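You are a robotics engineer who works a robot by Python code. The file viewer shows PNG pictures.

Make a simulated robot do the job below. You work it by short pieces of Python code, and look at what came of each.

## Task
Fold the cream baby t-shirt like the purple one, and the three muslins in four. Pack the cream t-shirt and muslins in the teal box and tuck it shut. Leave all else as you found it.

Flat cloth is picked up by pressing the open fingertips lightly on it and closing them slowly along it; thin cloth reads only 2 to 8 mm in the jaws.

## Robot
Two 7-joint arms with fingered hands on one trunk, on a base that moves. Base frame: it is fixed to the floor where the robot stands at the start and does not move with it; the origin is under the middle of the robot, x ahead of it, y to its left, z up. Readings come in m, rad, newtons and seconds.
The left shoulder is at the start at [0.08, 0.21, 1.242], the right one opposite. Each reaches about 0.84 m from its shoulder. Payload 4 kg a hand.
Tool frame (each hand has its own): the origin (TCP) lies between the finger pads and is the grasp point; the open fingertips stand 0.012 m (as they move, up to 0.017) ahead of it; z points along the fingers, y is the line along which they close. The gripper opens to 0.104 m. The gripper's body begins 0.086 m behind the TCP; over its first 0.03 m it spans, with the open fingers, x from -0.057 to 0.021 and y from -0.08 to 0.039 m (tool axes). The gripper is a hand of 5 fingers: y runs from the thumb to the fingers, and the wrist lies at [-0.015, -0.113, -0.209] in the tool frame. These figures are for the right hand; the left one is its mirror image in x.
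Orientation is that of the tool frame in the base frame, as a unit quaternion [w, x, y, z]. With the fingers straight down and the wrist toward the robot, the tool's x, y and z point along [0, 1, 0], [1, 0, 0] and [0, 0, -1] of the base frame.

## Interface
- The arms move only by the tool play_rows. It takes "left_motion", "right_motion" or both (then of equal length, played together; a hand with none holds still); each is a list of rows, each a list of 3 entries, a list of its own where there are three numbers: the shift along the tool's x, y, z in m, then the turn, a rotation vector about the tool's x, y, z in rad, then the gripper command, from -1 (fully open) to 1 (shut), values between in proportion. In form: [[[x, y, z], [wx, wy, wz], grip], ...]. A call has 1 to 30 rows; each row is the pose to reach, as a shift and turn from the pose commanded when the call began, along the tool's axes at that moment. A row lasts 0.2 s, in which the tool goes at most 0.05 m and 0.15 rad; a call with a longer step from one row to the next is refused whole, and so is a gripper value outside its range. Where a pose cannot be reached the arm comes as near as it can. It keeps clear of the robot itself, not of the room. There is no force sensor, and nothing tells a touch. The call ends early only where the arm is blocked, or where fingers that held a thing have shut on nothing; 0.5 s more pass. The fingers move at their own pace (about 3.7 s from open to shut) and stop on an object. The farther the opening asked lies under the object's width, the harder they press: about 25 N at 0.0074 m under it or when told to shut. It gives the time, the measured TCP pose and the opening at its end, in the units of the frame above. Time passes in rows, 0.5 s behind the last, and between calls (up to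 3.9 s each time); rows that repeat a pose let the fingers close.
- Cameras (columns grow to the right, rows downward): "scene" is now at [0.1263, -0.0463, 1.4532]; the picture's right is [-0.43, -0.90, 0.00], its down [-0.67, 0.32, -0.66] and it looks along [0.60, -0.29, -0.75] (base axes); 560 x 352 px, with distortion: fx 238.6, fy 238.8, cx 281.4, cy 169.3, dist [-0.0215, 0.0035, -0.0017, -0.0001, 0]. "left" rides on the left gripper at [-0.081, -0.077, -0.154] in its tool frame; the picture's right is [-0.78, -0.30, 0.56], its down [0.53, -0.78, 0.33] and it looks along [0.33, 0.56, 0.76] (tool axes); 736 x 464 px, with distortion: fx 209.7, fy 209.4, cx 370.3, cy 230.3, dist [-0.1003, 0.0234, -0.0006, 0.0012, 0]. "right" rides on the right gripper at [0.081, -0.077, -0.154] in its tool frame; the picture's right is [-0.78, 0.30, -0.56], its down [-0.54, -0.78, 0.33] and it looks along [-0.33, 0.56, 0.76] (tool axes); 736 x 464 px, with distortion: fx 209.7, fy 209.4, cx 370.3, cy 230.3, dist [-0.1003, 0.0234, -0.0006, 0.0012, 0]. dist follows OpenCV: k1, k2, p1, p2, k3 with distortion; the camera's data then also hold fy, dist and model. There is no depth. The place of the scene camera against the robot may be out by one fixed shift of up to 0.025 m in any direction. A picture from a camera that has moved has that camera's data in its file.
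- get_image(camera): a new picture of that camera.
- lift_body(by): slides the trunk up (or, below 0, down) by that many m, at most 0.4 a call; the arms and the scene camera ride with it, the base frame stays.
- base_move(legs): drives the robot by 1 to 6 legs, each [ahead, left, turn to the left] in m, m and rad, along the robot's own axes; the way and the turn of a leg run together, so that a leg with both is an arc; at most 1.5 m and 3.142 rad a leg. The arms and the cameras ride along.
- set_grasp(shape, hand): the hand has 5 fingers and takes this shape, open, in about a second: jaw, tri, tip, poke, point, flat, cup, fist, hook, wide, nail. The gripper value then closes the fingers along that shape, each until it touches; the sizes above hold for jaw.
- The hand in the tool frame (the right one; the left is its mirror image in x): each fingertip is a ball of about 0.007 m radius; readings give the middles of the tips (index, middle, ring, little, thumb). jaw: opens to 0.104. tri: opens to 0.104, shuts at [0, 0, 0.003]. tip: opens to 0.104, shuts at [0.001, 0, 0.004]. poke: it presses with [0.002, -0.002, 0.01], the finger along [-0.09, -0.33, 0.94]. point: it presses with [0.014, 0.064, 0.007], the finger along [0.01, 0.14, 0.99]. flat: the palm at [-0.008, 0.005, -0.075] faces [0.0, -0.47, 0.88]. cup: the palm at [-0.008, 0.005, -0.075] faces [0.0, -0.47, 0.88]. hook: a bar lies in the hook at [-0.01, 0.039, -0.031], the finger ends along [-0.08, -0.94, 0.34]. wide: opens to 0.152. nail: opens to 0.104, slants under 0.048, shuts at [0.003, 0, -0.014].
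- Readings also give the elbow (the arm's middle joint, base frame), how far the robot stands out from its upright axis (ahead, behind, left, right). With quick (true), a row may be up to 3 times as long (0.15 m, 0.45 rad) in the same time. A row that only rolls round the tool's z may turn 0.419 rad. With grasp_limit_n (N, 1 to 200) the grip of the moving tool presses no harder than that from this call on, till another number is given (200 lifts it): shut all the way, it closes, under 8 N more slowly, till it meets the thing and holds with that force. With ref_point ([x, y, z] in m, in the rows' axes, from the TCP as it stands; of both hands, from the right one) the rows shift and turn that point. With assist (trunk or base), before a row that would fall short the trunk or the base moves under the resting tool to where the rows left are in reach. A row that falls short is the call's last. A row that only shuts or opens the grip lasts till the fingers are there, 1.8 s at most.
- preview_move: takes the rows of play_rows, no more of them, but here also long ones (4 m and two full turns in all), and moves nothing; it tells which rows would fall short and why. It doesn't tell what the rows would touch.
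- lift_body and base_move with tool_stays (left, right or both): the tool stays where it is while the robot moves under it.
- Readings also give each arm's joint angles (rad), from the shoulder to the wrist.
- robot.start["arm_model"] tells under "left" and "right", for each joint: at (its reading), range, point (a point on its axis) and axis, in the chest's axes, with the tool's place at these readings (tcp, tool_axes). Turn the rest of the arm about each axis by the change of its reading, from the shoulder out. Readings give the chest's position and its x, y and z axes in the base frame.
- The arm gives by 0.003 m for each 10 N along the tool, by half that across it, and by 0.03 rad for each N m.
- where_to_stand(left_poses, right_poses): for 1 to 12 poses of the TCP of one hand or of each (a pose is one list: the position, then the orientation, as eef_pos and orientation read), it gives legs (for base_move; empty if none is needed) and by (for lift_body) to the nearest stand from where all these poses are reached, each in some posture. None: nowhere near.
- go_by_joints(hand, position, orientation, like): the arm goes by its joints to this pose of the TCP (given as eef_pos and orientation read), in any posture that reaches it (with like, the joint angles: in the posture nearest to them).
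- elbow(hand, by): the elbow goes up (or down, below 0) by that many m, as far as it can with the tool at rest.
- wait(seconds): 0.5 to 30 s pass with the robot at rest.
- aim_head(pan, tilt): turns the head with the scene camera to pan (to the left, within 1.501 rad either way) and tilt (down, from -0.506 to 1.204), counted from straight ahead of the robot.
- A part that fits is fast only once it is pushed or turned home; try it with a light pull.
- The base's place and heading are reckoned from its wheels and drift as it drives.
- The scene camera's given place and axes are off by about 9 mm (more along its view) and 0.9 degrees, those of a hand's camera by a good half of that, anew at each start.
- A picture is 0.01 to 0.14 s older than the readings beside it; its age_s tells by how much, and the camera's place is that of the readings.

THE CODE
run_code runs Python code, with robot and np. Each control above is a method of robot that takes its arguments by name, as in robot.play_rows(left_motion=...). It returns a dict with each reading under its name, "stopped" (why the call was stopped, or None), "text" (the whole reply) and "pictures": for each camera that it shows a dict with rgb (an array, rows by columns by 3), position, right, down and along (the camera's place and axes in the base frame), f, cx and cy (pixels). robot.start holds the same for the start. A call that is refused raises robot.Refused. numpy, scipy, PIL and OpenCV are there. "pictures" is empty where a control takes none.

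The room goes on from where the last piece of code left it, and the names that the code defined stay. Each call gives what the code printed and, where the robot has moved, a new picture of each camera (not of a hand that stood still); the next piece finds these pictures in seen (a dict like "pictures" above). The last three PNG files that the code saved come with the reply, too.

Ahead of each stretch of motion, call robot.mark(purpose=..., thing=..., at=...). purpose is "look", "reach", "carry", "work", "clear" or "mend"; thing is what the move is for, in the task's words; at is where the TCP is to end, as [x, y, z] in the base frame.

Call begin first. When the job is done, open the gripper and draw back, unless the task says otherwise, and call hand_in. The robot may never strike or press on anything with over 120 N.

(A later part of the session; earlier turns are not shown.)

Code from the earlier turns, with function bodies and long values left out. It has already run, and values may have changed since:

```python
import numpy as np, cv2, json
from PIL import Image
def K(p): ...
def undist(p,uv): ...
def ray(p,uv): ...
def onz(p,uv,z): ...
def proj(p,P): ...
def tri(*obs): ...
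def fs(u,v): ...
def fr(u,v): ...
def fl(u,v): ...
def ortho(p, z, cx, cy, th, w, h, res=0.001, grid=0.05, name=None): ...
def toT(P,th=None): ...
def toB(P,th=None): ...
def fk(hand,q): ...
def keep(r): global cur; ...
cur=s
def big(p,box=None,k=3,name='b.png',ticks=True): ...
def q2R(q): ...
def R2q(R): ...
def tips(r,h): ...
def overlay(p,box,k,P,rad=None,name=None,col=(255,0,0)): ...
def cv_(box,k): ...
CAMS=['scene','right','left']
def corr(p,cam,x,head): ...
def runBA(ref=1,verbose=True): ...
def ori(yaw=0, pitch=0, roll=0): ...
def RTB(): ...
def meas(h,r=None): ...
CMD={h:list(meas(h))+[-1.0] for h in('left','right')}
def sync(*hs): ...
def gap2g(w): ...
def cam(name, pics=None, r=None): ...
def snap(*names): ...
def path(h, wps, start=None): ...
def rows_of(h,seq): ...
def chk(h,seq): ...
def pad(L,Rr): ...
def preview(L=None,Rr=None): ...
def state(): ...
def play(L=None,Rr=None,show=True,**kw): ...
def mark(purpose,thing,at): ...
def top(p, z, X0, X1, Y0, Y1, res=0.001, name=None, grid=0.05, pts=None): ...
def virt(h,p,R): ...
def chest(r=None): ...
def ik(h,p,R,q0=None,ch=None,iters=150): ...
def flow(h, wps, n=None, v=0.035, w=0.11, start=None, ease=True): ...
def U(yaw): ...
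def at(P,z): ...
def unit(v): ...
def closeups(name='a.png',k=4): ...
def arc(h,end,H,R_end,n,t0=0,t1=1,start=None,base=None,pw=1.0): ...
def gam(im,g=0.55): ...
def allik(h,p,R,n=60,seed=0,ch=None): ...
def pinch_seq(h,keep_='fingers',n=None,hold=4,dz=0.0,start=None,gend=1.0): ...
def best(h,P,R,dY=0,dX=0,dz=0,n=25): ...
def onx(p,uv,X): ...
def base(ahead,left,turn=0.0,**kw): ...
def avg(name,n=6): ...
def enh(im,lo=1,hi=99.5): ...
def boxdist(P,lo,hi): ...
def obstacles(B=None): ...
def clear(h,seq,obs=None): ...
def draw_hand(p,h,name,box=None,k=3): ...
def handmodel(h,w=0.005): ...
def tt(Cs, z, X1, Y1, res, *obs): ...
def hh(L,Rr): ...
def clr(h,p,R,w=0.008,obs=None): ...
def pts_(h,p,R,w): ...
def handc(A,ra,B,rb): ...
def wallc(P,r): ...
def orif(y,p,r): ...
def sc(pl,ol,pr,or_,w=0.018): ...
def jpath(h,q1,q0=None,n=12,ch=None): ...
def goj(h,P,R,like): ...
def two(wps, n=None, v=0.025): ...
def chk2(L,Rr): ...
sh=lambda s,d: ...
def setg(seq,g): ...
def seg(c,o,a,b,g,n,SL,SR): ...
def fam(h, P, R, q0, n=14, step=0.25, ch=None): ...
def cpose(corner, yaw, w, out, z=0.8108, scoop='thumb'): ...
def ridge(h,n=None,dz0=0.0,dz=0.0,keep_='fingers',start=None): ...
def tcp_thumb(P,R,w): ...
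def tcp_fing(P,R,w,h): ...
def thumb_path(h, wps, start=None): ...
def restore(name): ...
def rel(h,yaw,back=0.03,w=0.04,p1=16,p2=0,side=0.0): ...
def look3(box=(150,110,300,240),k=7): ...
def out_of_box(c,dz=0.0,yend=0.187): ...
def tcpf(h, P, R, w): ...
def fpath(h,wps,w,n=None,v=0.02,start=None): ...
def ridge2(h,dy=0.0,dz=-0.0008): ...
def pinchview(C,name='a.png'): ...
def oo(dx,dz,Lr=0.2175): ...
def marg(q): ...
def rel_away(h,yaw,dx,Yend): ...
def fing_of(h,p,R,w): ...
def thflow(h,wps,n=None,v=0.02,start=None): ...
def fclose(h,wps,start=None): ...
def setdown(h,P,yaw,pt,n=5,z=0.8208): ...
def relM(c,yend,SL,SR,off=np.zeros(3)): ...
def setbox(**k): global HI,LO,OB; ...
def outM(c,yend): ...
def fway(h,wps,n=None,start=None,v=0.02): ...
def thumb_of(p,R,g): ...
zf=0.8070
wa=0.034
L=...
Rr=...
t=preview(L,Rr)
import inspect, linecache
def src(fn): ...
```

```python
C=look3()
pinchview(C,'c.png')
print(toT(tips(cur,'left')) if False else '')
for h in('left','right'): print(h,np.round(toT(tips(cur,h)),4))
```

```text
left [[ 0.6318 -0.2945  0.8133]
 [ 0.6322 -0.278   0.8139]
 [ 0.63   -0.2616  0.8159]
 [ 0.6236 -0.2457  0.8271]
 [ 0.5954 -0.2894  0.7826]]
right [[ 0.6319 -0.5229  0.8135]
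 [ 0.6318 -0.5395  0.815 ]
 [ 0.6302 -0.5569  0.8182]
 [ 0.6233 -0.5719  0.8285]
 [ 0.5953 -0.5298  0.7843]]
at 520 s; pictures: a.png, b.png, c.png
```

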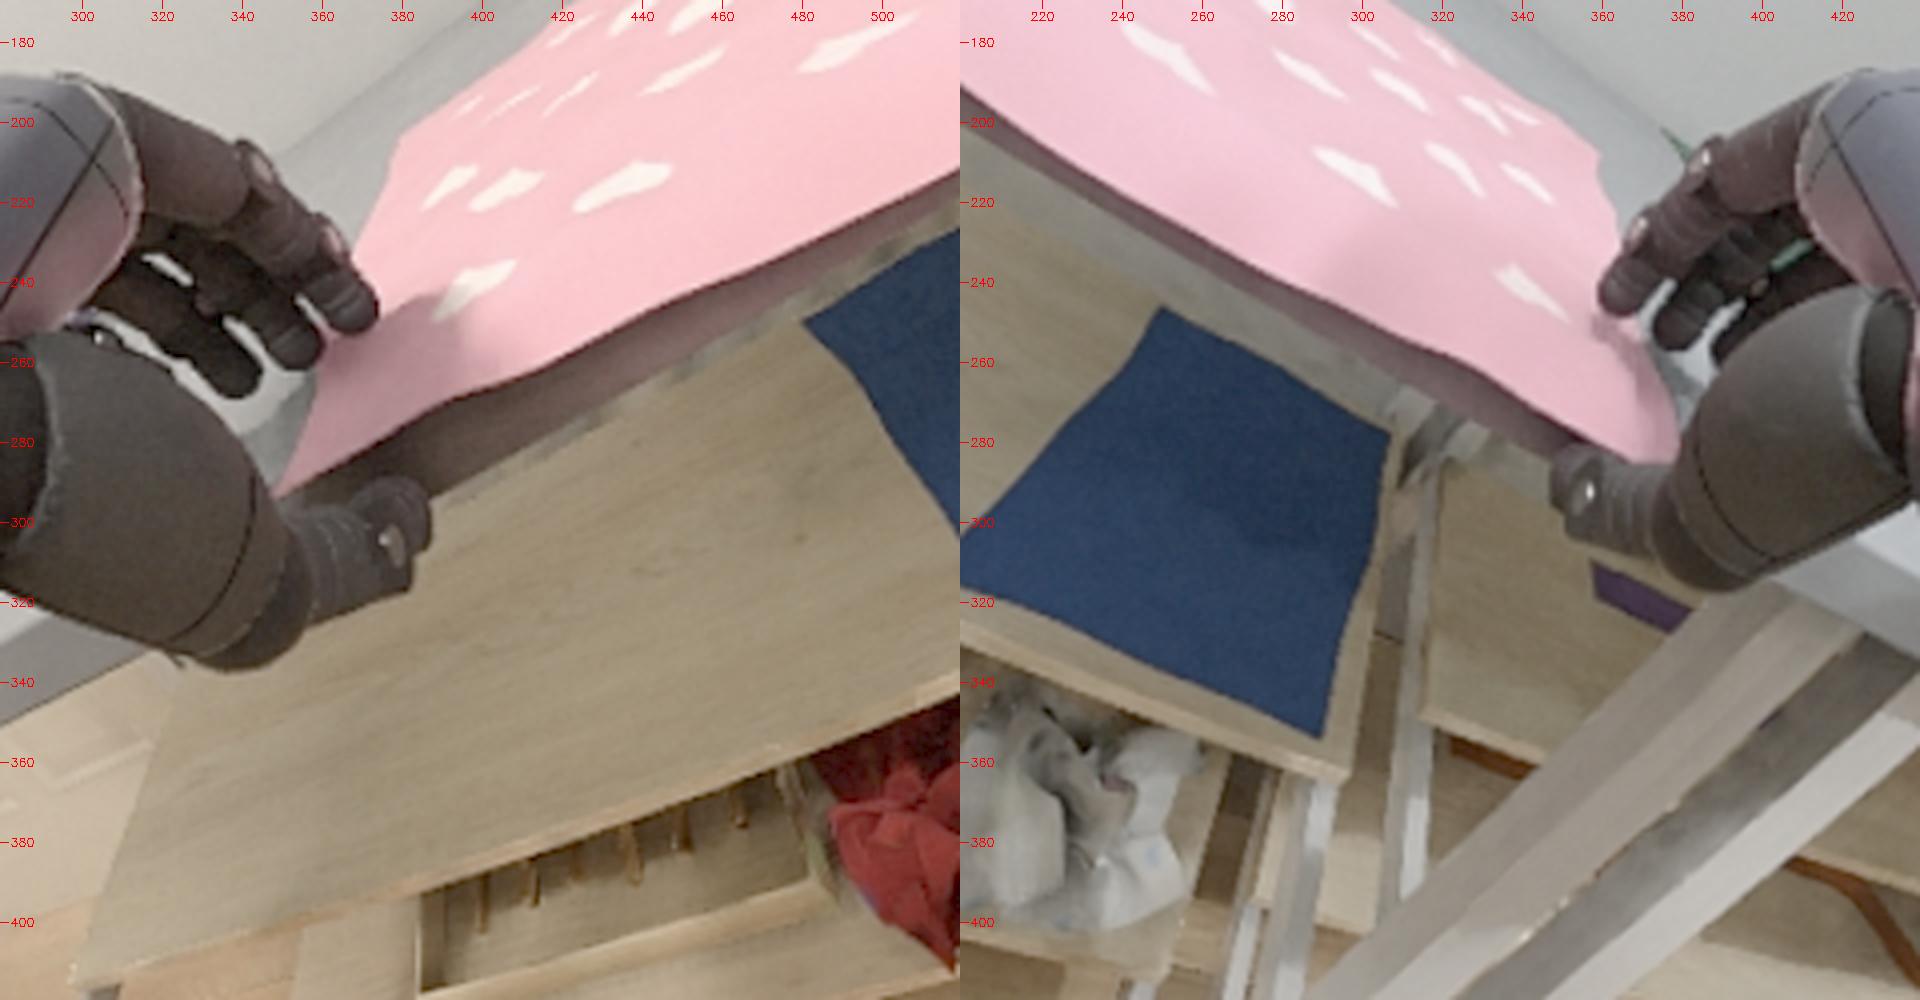

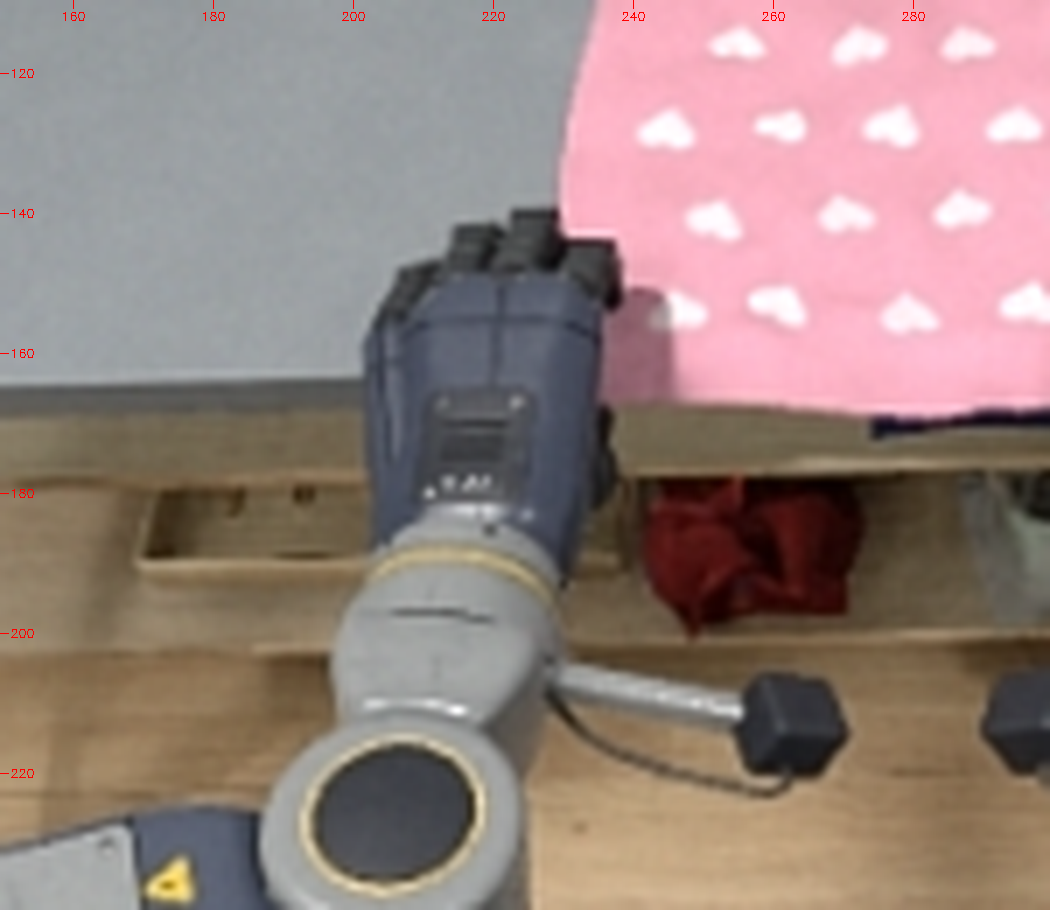

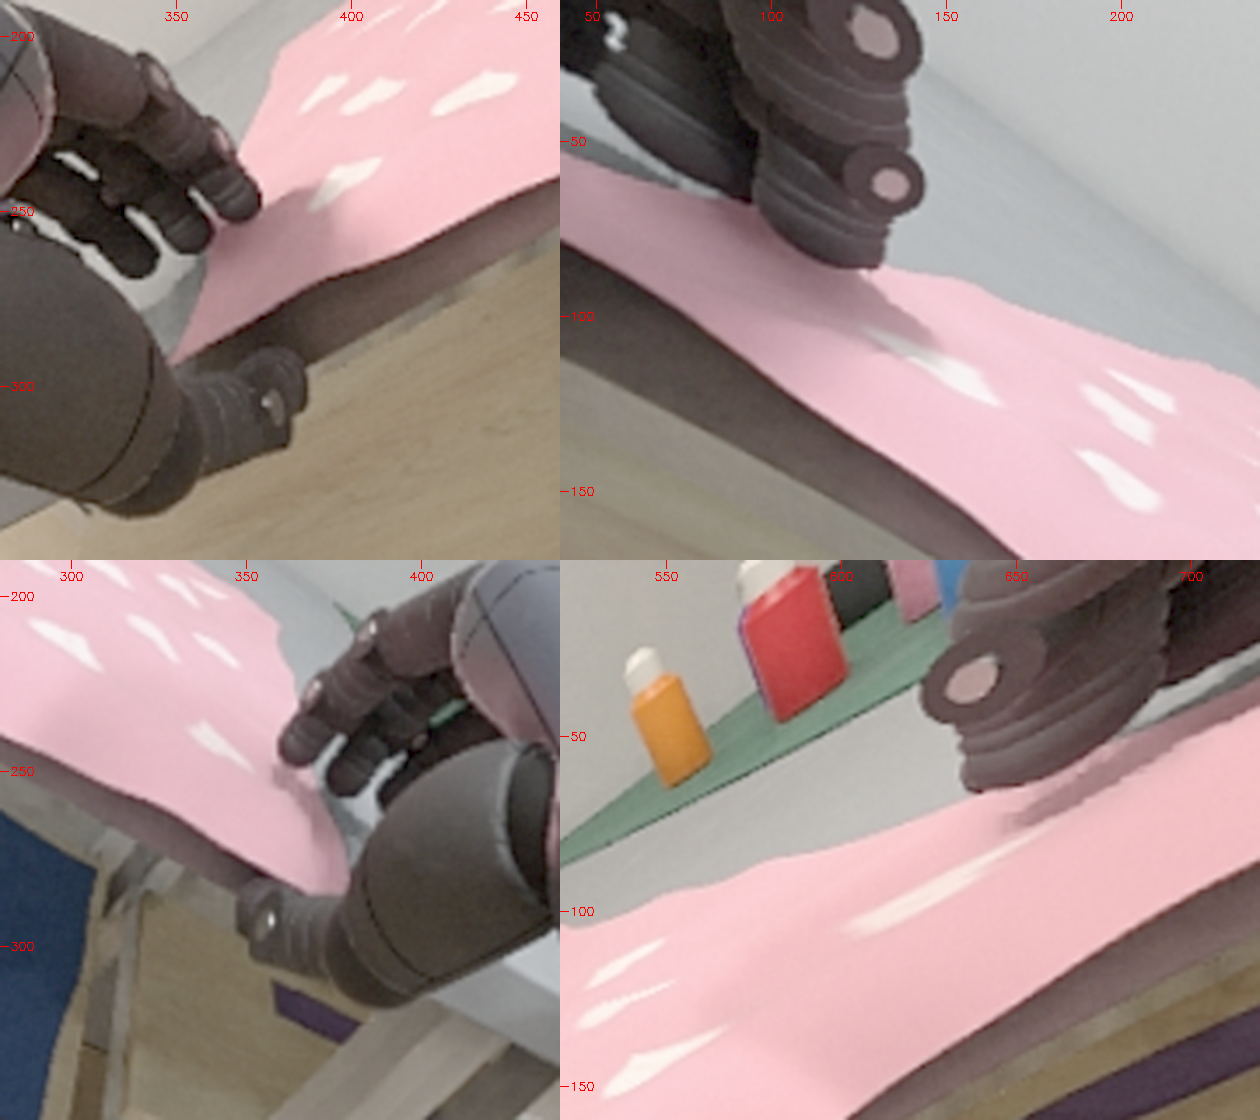

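```python
ks=sorted([k for k in linecache.cache if k.startswith('code')],key=lambda k:int(k[4:]))
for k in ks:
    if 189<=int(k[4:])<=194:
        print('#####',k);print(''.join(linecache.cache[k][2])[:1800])
top(C['scene'],0.803,0.56,0.94,-0.64,-0.20,0.0005,name='a.png',grid=0.02)
```

```text
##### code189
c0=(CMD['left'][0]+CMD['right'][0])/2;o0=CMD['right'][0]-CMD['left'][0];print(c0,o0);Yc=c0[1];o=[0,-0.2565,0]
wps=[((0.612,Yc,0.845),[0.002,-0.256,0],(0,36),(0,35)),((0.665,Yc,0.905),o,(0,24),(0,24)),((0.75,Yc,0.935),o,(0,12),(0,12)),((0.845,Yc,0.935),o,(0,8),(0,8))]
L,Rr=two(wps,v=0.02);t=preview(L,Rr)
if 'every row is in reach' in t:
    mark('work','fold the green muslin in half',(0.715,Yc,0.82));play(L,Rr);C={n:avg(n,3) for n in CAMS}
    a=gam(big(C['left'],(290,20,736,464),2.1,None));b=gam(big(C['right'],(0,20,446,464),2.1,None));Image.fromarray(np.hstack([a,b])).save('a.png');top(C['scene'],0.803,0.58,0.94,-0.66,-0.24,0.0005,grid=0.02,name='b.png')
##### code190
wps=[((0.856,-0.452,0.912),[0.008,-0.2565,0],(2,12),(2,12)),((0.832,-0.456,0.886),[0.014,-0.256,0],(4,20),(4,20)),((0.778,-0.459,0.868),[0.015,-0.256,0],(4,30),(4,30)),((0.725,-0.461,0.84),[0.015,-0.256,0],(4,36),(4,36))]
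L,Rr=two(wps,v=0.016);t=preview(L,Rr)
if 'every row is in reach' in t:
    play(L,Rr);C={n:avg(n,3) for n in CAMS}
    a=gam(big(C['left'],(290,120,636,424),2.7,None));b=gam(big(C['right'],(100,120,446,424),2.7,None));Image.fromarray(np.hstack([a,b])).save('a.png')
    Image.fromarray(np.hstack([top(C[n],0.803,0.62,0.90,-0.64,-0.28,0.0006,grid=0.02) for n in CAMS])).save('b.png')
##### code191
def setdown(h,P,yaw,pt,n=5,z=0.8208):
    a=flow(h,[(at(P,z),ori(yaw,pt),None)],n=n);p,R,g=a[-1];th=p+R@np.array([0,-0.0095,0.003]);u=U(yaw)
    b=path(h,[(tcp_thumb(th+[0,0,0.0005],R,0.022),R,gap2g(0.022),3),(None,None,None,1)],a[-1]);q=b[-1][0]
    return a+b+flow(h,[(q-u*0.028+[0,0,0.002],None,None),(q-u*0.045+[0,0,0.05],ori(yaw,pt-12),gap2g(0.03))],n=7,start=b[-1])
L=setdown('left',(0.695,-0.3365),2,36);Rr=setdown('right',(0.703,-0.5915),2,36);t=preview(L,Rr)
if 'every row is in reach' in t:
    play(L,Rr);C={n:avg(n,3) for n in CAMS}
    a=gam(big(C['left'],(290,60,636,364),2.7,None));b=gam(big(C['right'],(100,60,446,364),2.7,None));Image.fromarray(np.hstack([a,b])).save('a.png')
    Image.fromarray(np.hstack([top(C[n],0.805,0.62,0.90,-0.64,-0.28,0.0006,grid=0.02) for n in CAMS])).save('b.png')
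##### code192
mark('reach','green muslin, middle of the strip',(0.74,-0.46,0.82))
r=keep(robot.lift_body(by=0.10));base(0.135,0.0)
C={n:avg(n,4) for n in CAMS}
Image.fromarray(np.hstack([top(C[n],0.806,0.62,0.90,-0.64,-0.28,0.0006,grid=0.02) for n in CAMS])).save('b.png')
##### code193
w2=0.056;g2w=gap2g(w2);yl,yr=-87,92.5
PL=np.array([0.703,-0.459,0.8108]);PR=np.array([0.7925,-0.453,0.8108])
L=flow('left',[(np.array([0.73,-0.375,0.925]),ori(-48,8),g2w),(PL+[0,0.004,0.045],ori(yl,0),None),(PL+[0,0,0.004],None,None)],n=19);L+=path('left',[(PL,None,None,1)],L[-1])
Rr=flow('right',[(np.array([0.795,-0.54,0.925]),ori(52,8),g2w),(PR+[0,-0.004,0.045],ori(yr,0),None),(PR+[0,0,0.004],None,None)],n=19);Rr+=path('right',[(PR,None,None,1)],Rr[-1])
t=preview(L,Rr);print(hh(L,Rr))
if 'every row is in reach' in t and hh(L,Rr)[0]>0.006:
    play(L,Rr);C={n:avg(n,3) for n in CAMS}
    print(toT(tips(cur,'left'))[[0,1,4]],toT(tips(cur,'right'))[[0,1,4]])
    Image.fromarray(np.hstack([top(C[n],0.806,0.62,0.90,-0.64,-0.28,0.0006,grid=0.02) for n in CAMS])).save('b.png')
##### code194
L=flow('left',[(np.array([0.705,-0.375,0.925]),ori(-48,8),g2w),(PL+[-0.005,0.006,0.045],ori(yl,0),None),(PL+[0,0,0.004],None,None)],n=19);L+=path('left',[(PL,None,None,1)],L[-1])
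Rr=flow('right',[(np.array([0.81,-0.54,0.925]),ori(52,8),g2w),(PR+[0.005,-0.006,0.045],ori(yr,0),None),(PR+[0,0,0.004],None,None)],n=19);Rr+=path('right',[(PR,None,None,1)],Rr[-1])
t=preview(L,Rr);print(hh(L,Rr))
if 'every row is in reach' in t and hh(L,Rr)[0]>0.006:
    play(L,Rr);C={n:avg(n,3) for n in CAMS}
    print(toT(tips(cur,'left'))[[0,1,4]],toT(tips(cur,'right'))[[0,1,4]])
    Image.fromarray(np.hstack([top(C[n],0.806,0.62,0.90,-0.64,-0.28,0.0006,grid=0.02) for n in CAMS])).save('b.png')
at 520 s; pictures: a.png
```

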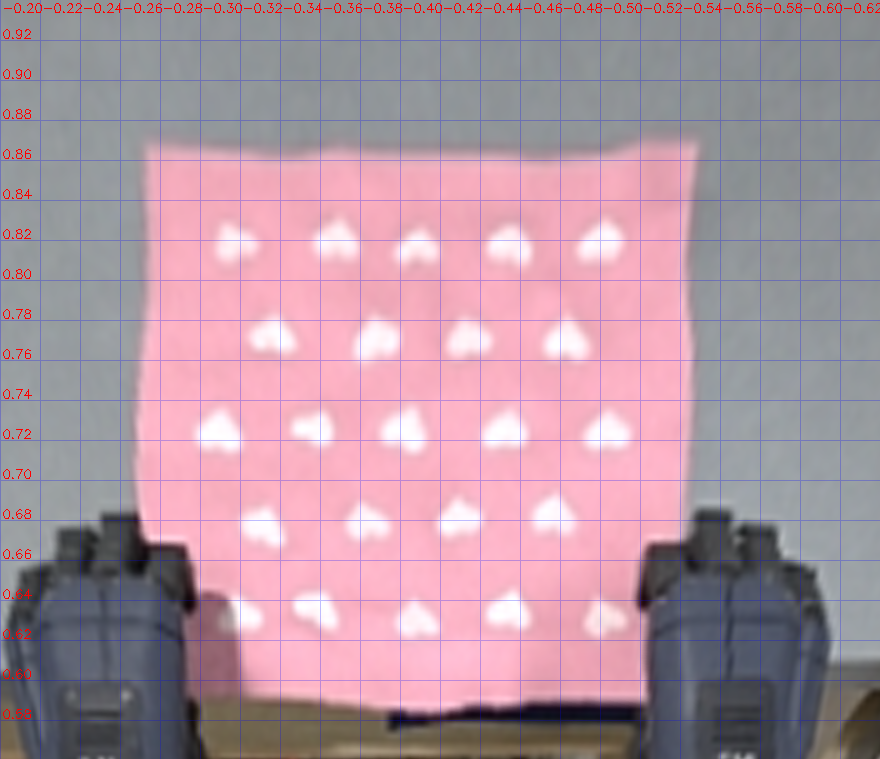

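```python
L=fclose('left',[((0.6235,-0.2865,0.8088),0.025,3),((0.6135,-0.2865,0.8086),0.012,4),((0.6105,-0.2865,0.8086),0,1),((0.6065,-0.2865,0.8088),0,2),((0.6065,-0.2865,0.8088),0,1)])
Rr=fclose('right',[((0.6235,-0.532,0.8095),0.025,3),((0.6140,-0.532,0.8090),0.012,4),((0.6115,-0.532,0.8088),0,1),((0.6085,-0.532,0.8088),0,2),((0.6085,-0.532,0.8088),0,1)])
t=preview(L,Rr)
if 'every row is in reach' in t:
    mark('work','pink muslin, pinch the near corners',L[-1][0]);play(L,Rr,grasp_limit_n=8);C={n:avg(n,3) for n in CAMS}
    a=gam(big(C['left'],(310,210,450,330),6,None));b=gam(big(C['right'],(290,210,430,330),6,None));Image.fromarray(np.hstack([a,b])).save('a.png')
    print(toT(tips(cur,'left'))[[0,1,4]],toT(tips(cur,'right'))[[0,1,4]])
```

```text
left max step [0.003 0.   ] rows 11
right max step [0.003 0.   ] rows 11
every row is in reach
left fingertips at the last pose, as now bent (base frame): [[0.461, -0.508, 0.82], [0.467, -0.492, 0.82], [0.471, -0.476, 0.823], [0.471, -0.459, 0.833], [0.429, -0.488, 0.789]]
right fingertips at the last pose, as now bent (base frame): [[0.375, -0.719, 0.819], [0.368, -0.735, 0.819], [0.36, -0.75, 0.823], [0.348, -0.761, 0.833], [0.339, -0.712, 0.789]]
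left T [ 0.5981 -0.2896  0.8091] err mm [ 0.3 -0.6  2.8] rot [-0.001 -0.003 -0.   ] gap 0.0 q [1.204, 0.798, -2.388, 1.974, -0.901, -1.213, 1.721] elb [0.29 0.01 0.94]
right T [ 0.5999 -0.5295  0.809 ] err mm [ 0.  -0.   2.7] rot [-0.006  0.    -0.005] gap 0.0 q [0.634, 1.175, -2.461, 1.955, -0.56, -1.614, 2.138] elb [ 0.44 -0.8   1.03]
t 522.3 chest [ 0.1395 -0.4134  1.1364]
[[ 0.6045 -0.2967  0.8075]
 [ 0.6037 -0.2786  0.8076]
 [ 0.5962 -0.2896  0.8012]] [[ 0.606  -0.5231  0.8089]
 [ 0.6077 -0.5412  0.8079]
 [ 0.5969 -0.5311  0.8016]]
at 523 s; pictures: scene, right, left, a.png
```

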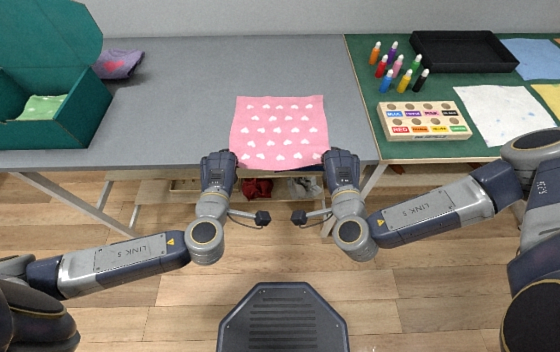

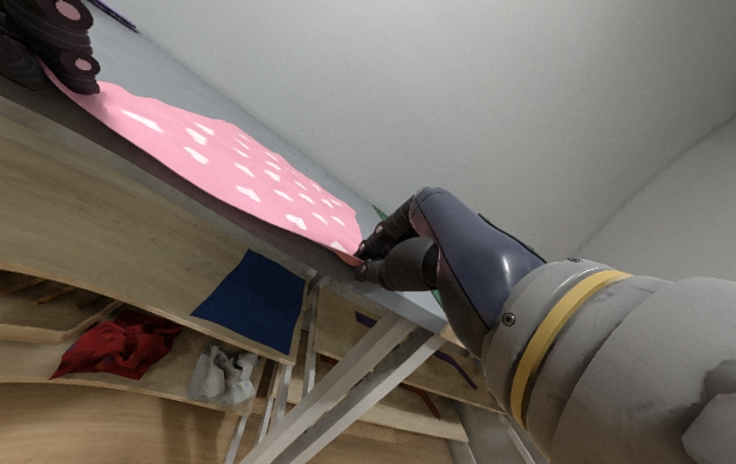

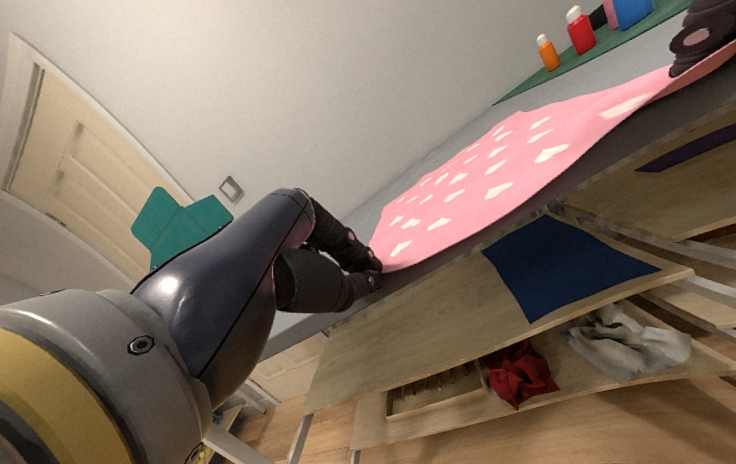

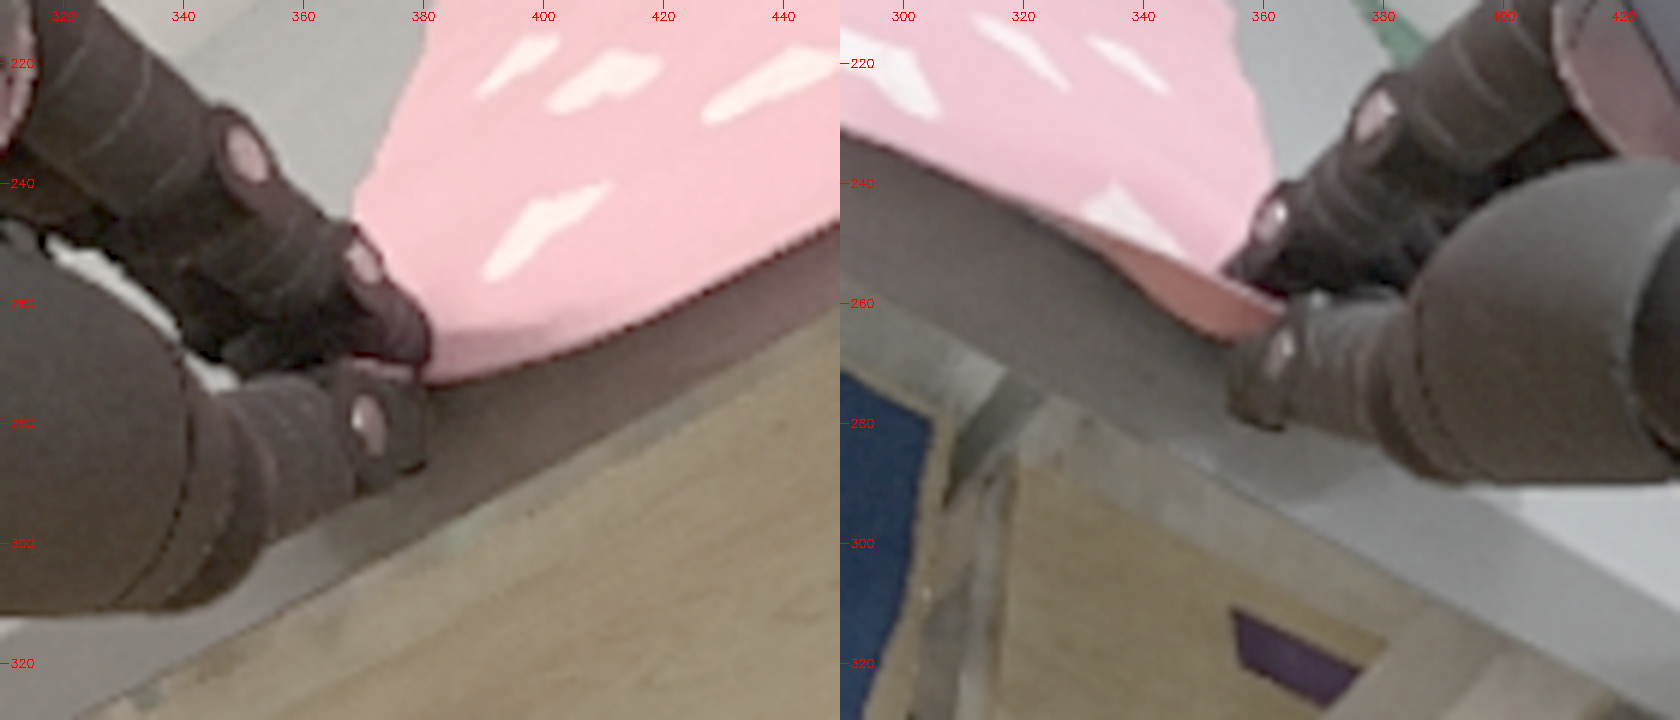

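```python
C={n:avg(n,5) for n in CAMS}
a=gam(big(C['left'],(340,240,410,300),10,None));b=gam(big(C['right'],(325,230,395,290),10,None));c=gam(big(C['right'],(20,40,130,134),700/110,None));d=gam(big(C['left'],(626,20,736,114),700/110,None))
print(a.shape,c.shape,d.shape)
h_=min(c.shape[0],d.shape[0])
Image.fromarray(np.vstack([np.hstack([a,b]),np.hstack([c[:h_,:700],d[:h_,:700]])])).save('a.png')
print(cur['text'][:1500])
```

```text
(600, 700, 3) (598, 700, 3) (598, 700, 3)
time: 522.3
left_eef_pos: [0.4431, -0.4953, 0.8091]
left_orientation: [0.292, 0.778, 0.521, 0.194]
left_finger_gap: 0.0
left_shape: jaw
left_fingertips: [[-0.007, 0.0037, 0.0054], [0.0111, 0.0032, 0.0048], [0.027, -0.0009, 0.0015], [0.0432, 0.0016, -0.0115], [0.0001, -0.0066, 0.0047]]
left_joint angles: [1.204, 0.798, -2.388, 1.974, -0.901, -1.213, 1.721]
left_elbow: [0.271, -0.1, 0.938]
right_eef_pos: [0.3535, -0.7178, 0.809]
right_orientation: [0.294, 0.776, 0.523, 0.196]
right_finger_gap: 0.0
right_shape: jaw
right_fingertips: [[0.0064, 0.0046, 0.0041], [-0.0117, 0.0051, 0.006], [-0.0282, -0.0002, -0.0006], [-0.0428, 0.0017, -0.0119], [-0.0016, -0.0071, 0.0036]]
right_joint angles: [0.634, 1.175, -2.461, 1.955, -0.56, -1.614, 2.138]
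right_elbow: [0.098, -0.908, 1.035]
left joints allow a turn about the tool's z of: [1.571, -2.793]
right joints allow a turn about the tool's z of: [5.236, -1.571]
trunk travel left (down, up): [-0.512, 0.328]
robot x, y, heading: [-0.0302, -0.4356, -0.398]
stands out: [0.48, 0.27, 0.49, 0.46]
chest position: [-0.0282, -0.4354, 1.1364]
chest axes: [[0.9226, -0.3858, -0.0015], [0.3858, 0.9226, 0.0], [0.0014, -0.0006, 1.0]]
head pan, tilt: [0.0, 1.0]
at 523 s; pictures: a.png
```

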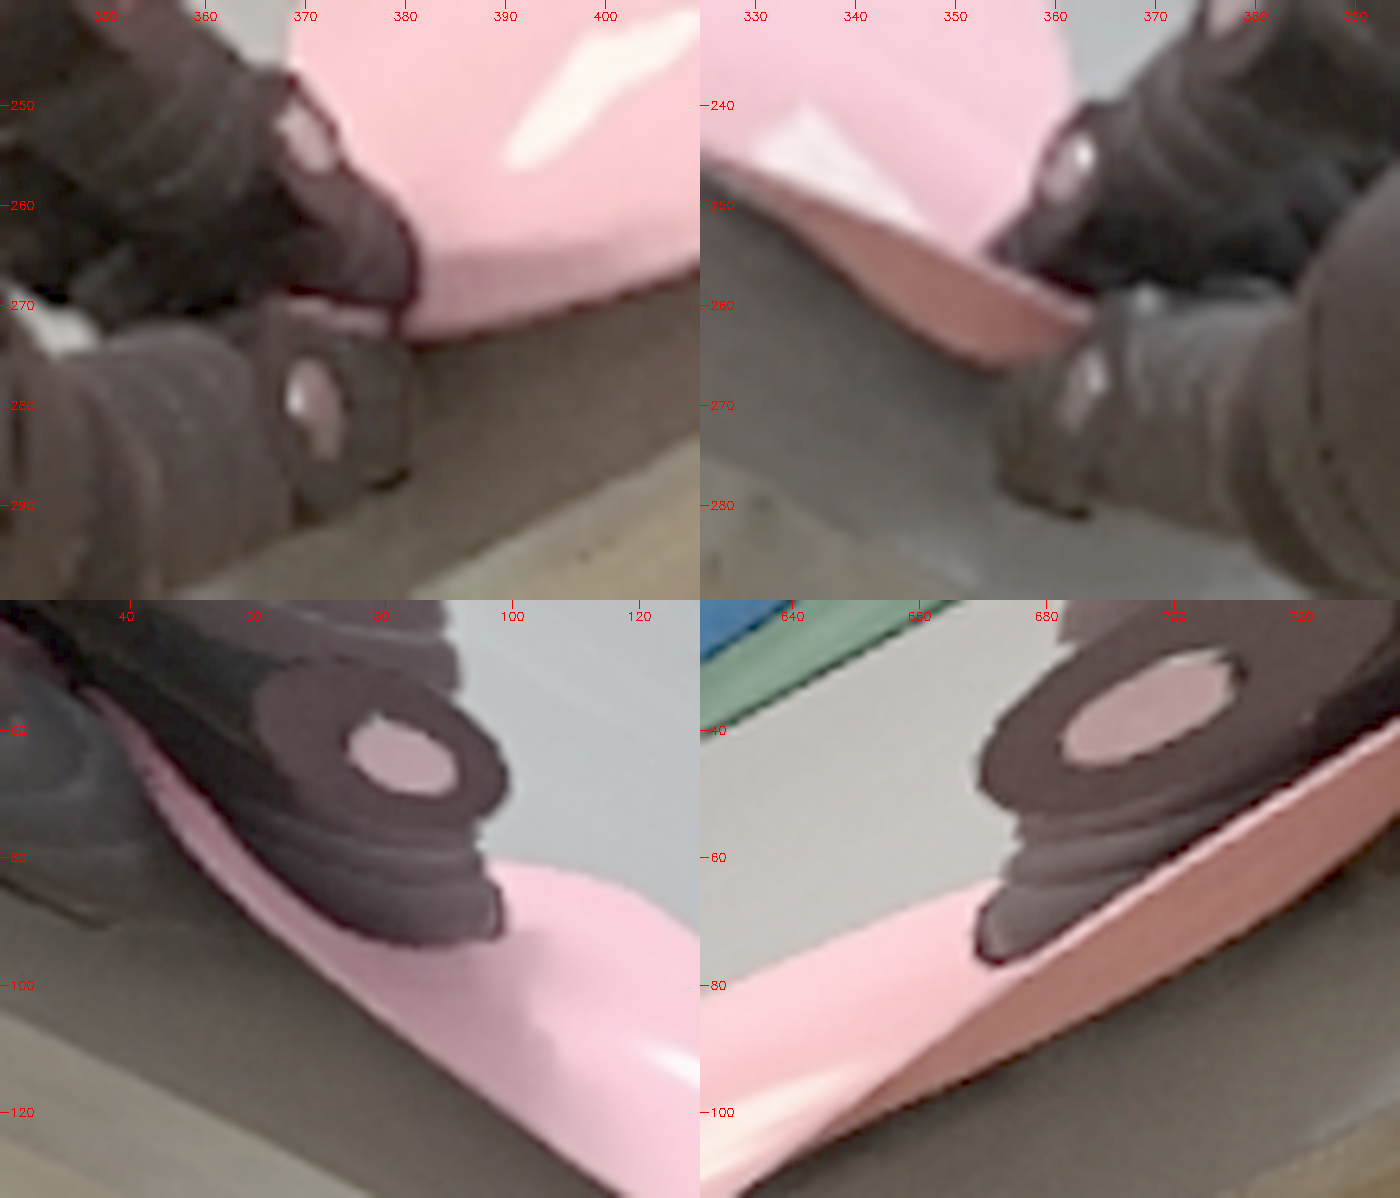

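```python
c0=(CMD['left'][0]+CMD['right'][0])/2;o0=CMD['right'][0]-CMD['left'][0];print(c0,o0);Yc=c0[1];o=[0.001,-0.240,0]
wA=[((0.606,Yc,0.84),o,(0,37),(0,37)),((0.655,Yc,0.892),o,(0,26),(0,26)),((0.735,Yc,0.915),o,(0,14),(0,14))]
wB=[((0.80,Yc-0.001,0.895),o,(0,5),(0,5)),((0.842,Yc-0.002,0.852),o,(0,-2),(0,-2)),((0.853,Yc-0.002,0.82),o,(0,-5),(0,-5))]
L,Rr=two(wA+wB,v=0.02);t=preview(L,Rr)
for h in('left','right'):
    p,R,g=(L if h=='left' else Rr)[-1]
    print(h,np.round(p+R@np.array([0,-0.113,-0.209]),3))
print(chest())
```

```text
[ 0.5988 -0.4093  0.8063] [ 0.002  -0.2405  0.    ]
left max step [0.024 0.057] rows 19
right max step [0.024 0.057] rows 19
every row is in reach
left fingertips at the last pose, as now bent (base frame): [[0.679, -0.6, 0.816], [0.685, -0.584, 0.815], [0.689, -0.568, 0.82], [0.697, -0.554, 0.833], [0.672, -0.591, 0.817]]
right fingertips at the last pose, as now bent (base frame): [[0.593, -0.81, 0.817], [0.588, -0.828, 0.815], [0.577, -0.841, 0.821], [0.574, -0.856, 0.833], [0.581, -0.814, 0.818]]
left [ 0.758 -0.291  1.038]
right [ 0.759 -0.531  1.038]
(array([ 0.1395, -0.4134,  1.1364]), array([[ 1.    ,  0.0061,  0.0015],
       [-0.0061,  1.    , -0.    ],
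       [-0.0015,  0.    ,  1.    ]]))
at 523 s; pictures: scene
```

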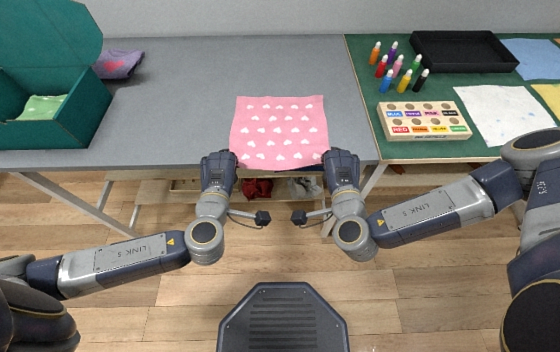

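```python
L,Rr=two(wA,v=0.017)
mark('work','fold the pink muslin in half',(0.853,Yc,0.82));play(L,Rr);C={n:avg(n,3) for n in CAMS}
a=gam(big(C['left'],(290,20,736,464),2.1,None));b=gam(big(C['right'],(0,20,446,464),2.1,None));Image.fromarray(np.hstack([a,b])).save('a.png');top(C['scene'],0.803,0.58,0.94,-0.62,-0.20,0.0005,grid=0.02,name='b.png')
```

```text
left T [ 0.7348 -0.2895  0.9163] err mm [ 0.3 -0.2  1.3] rot [0.002 0.001 0.004] gap 0.0 q [0.651, 1.152, -1.36, 1.717, 0.442, -1.3, 0.979] elb [ 0.43 -0.02  1.01]
right T [ 0.7359 -0.529   0.9163] err mm [0.4 0.3 1.3] rot [-0.001 -0.    -0.001] gap 0.0 q [0.595, 1.672, -1.824, 1.696, 0.709, -1.019, 1.47] elb [ 0.45 -0.81  1.17]
t 526.0 chest [ 0.1411 -0.4134  1.1371]
at 527 s; pictures: scene, right, left, a.png, b.png
```

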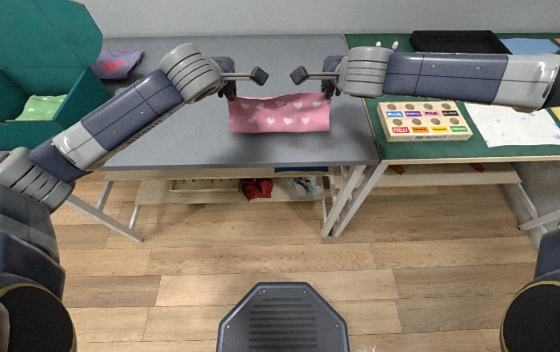

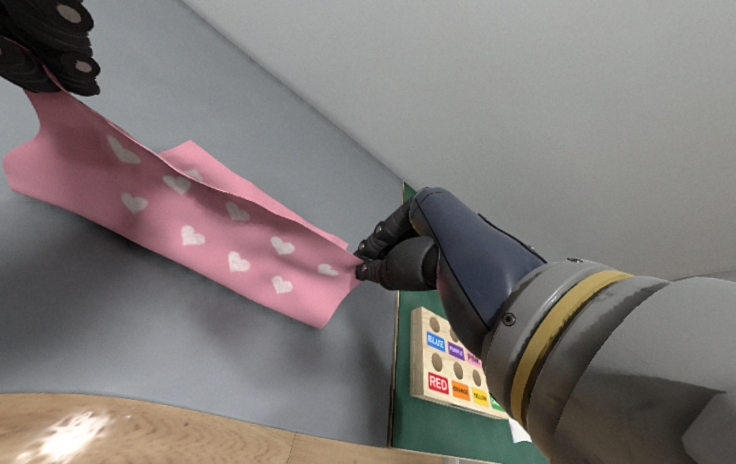

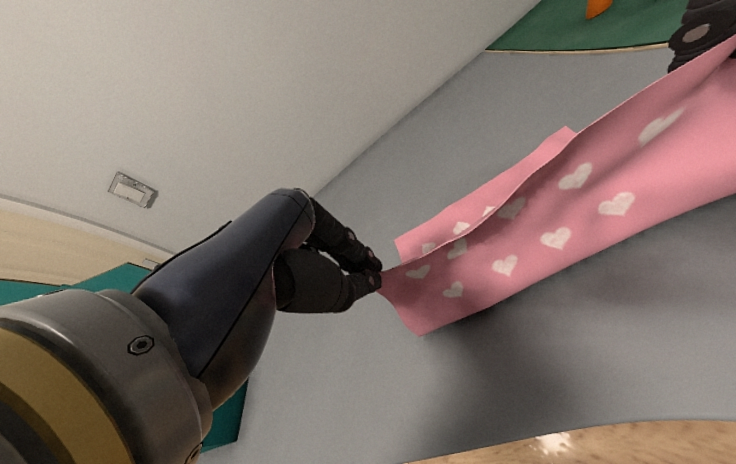

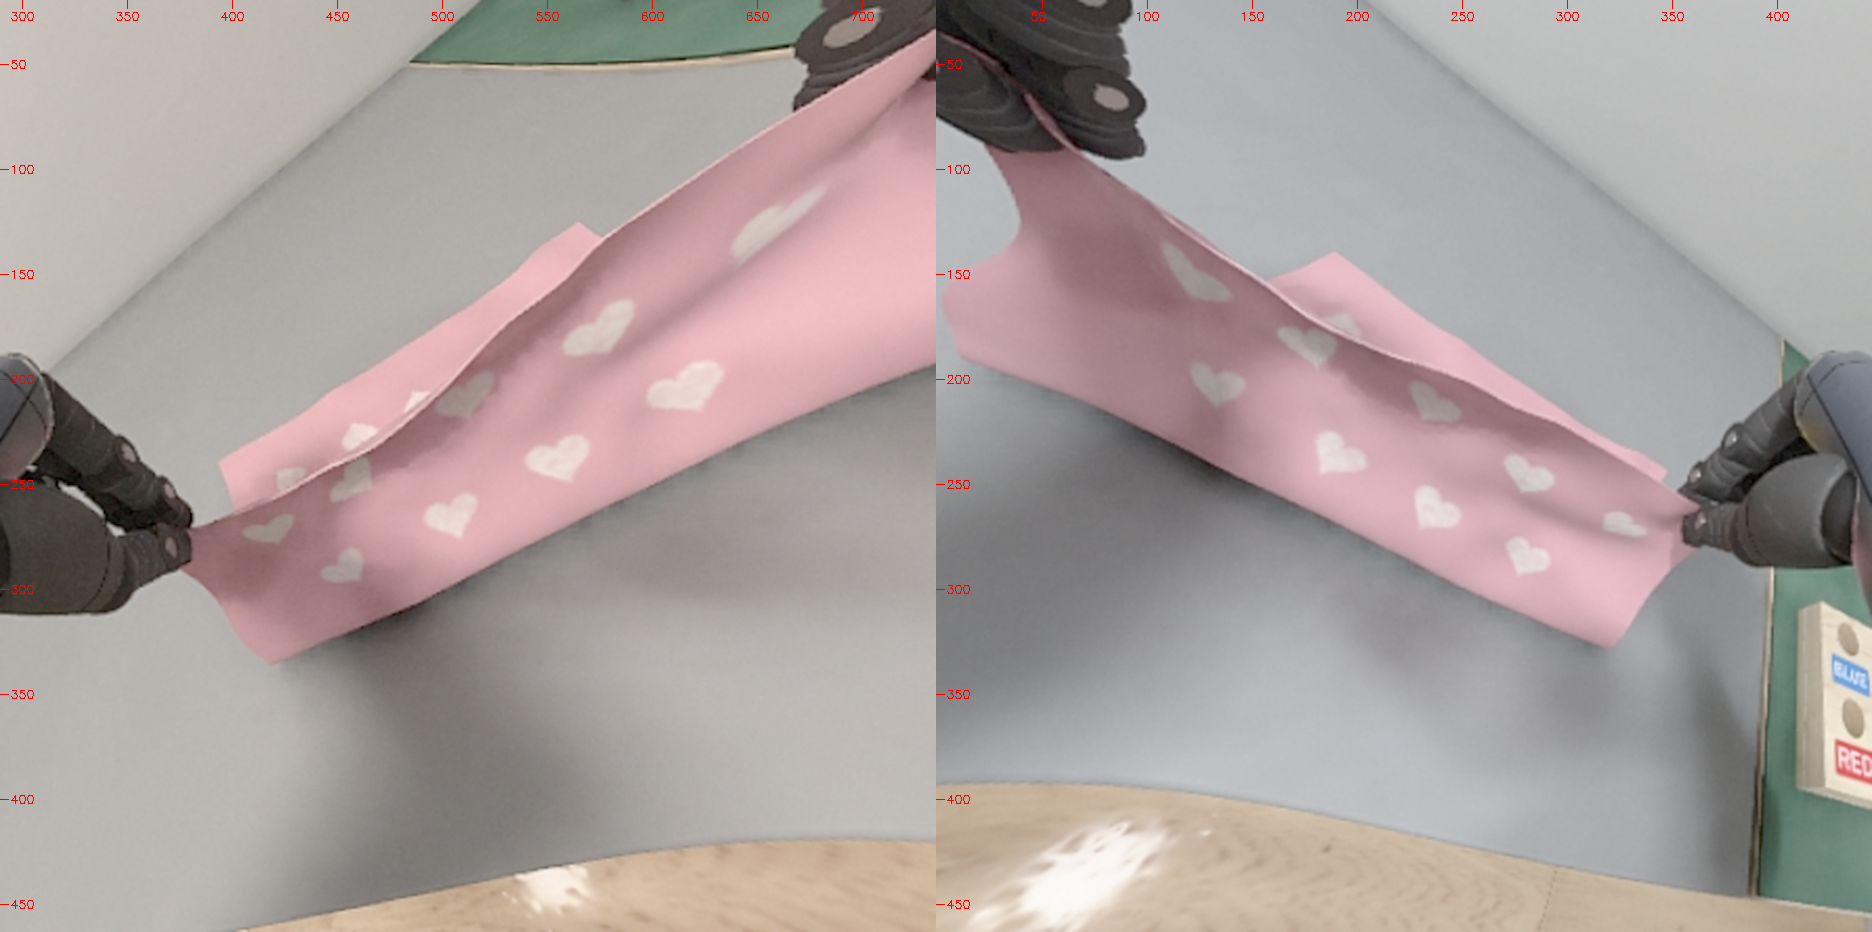

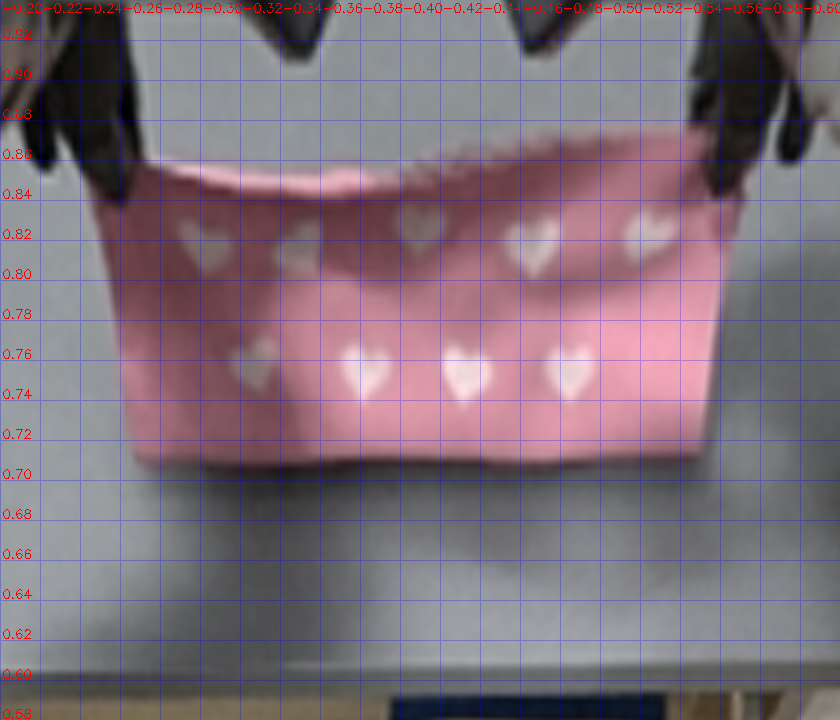

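```python
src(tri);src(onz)
pl=[(394.5,239.5),(564.5,125.5)];pr=[(190,140),(347.5,243)]
for i in range(2):
    print(np.round(onz(C['left'],*pl[i],0.803),4) if False else '')
try:
    for i in range(2): print(onz(C['left'],pl[i],0.803),onz(C['right'],pr[i],0.803))
except Exception as e: print(e)
```

```text
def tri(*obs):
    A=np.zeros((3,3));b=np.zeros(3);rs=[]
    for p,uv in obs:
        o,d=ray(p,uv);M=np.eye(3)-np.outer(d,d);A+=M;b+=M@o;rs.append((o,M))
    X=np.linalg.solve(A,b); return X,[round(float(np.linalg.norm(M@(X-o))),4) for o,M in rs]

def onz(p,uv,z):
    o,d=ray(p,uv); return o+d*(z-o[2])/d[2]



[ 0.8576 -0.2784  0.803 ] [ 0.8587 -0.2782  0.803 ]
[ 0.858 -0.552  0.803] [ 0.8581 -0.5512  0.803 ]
at 527 s; pictures: none, as the robot has not moved
```

```python
wB=[((0.795,Yc-0.002,0.897),o,(0,5),(0,5)),((0.835,Yc-0.004,0.858),o,(0,-2),(0,-2)),((0.846,Yc-0.005,0.833),o,(0,-5),(0,-5))]
L,Rr=two(wB,v=0.016);t=preview(L,Rr)
if 'every row is in reach' in t:
    play(L,Rr);C={n:avg(n,3) for n in CAMS}
    a=gam(big(C['left'],(290,120,636,424),2.7,None));b=gam(big(C['right'],(100,120,446,424),2.7,None));Image.fromarray(np.hstack([a,b])).save('a.png')
    Image.fromarray(np.hstack([top(C[n],0.803,0.68,0.92,-0.60,-0.22,0.0006,grid=0.02) for n in CAMS])).save('b.png')
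```

```text
left max step [0.017 0.039] rows 11
right max step [0.017 0.039] rows 11
every row is in reach
left fingertips at the last pose, as now bent (base frame): [[0.671, -0.599, 0.829], [0.677, -0.584, 0.829], [0.681, -0.569, 0.833], [0.689, -0.555, 0.846], [0.664, -0.591, 0.83]]
right fingertips at the last pose, as now bent (base frame): [[0.586, -0.81, 0.83], [0.578, -0.827, 0.828], [0.57, -0.841, 0.834], [0.567, -0.856, 0.846], [0.575, -0.815, 0.83]]
left T [ 0.8463 -0.2942  0.8332] err mm [0.8 0.  0.2] rot [-0.001  0.     0.   ] gap 0.0 q [0.234, 1.265, -1.216, 0.78, 0.82, -1.1, 0.559] elb [ 0.49 -0.12  1.04]
right T [ 0.8471 -0.5337  0.833 ] err mm [0.6 0.5 0. ] rot [-0.006  0.004  0.   ] gap 0.0 q [0.232, 1.485, -1.772, 0.761, 1.311, -0.895, 0.677] elb [ 0.5  -0.71  1.12]
t 529.4 chest [ 0.1423 -0.4135  1.136 ]
at 530 s; pictures: scene, right, left, a.png, b.png
```

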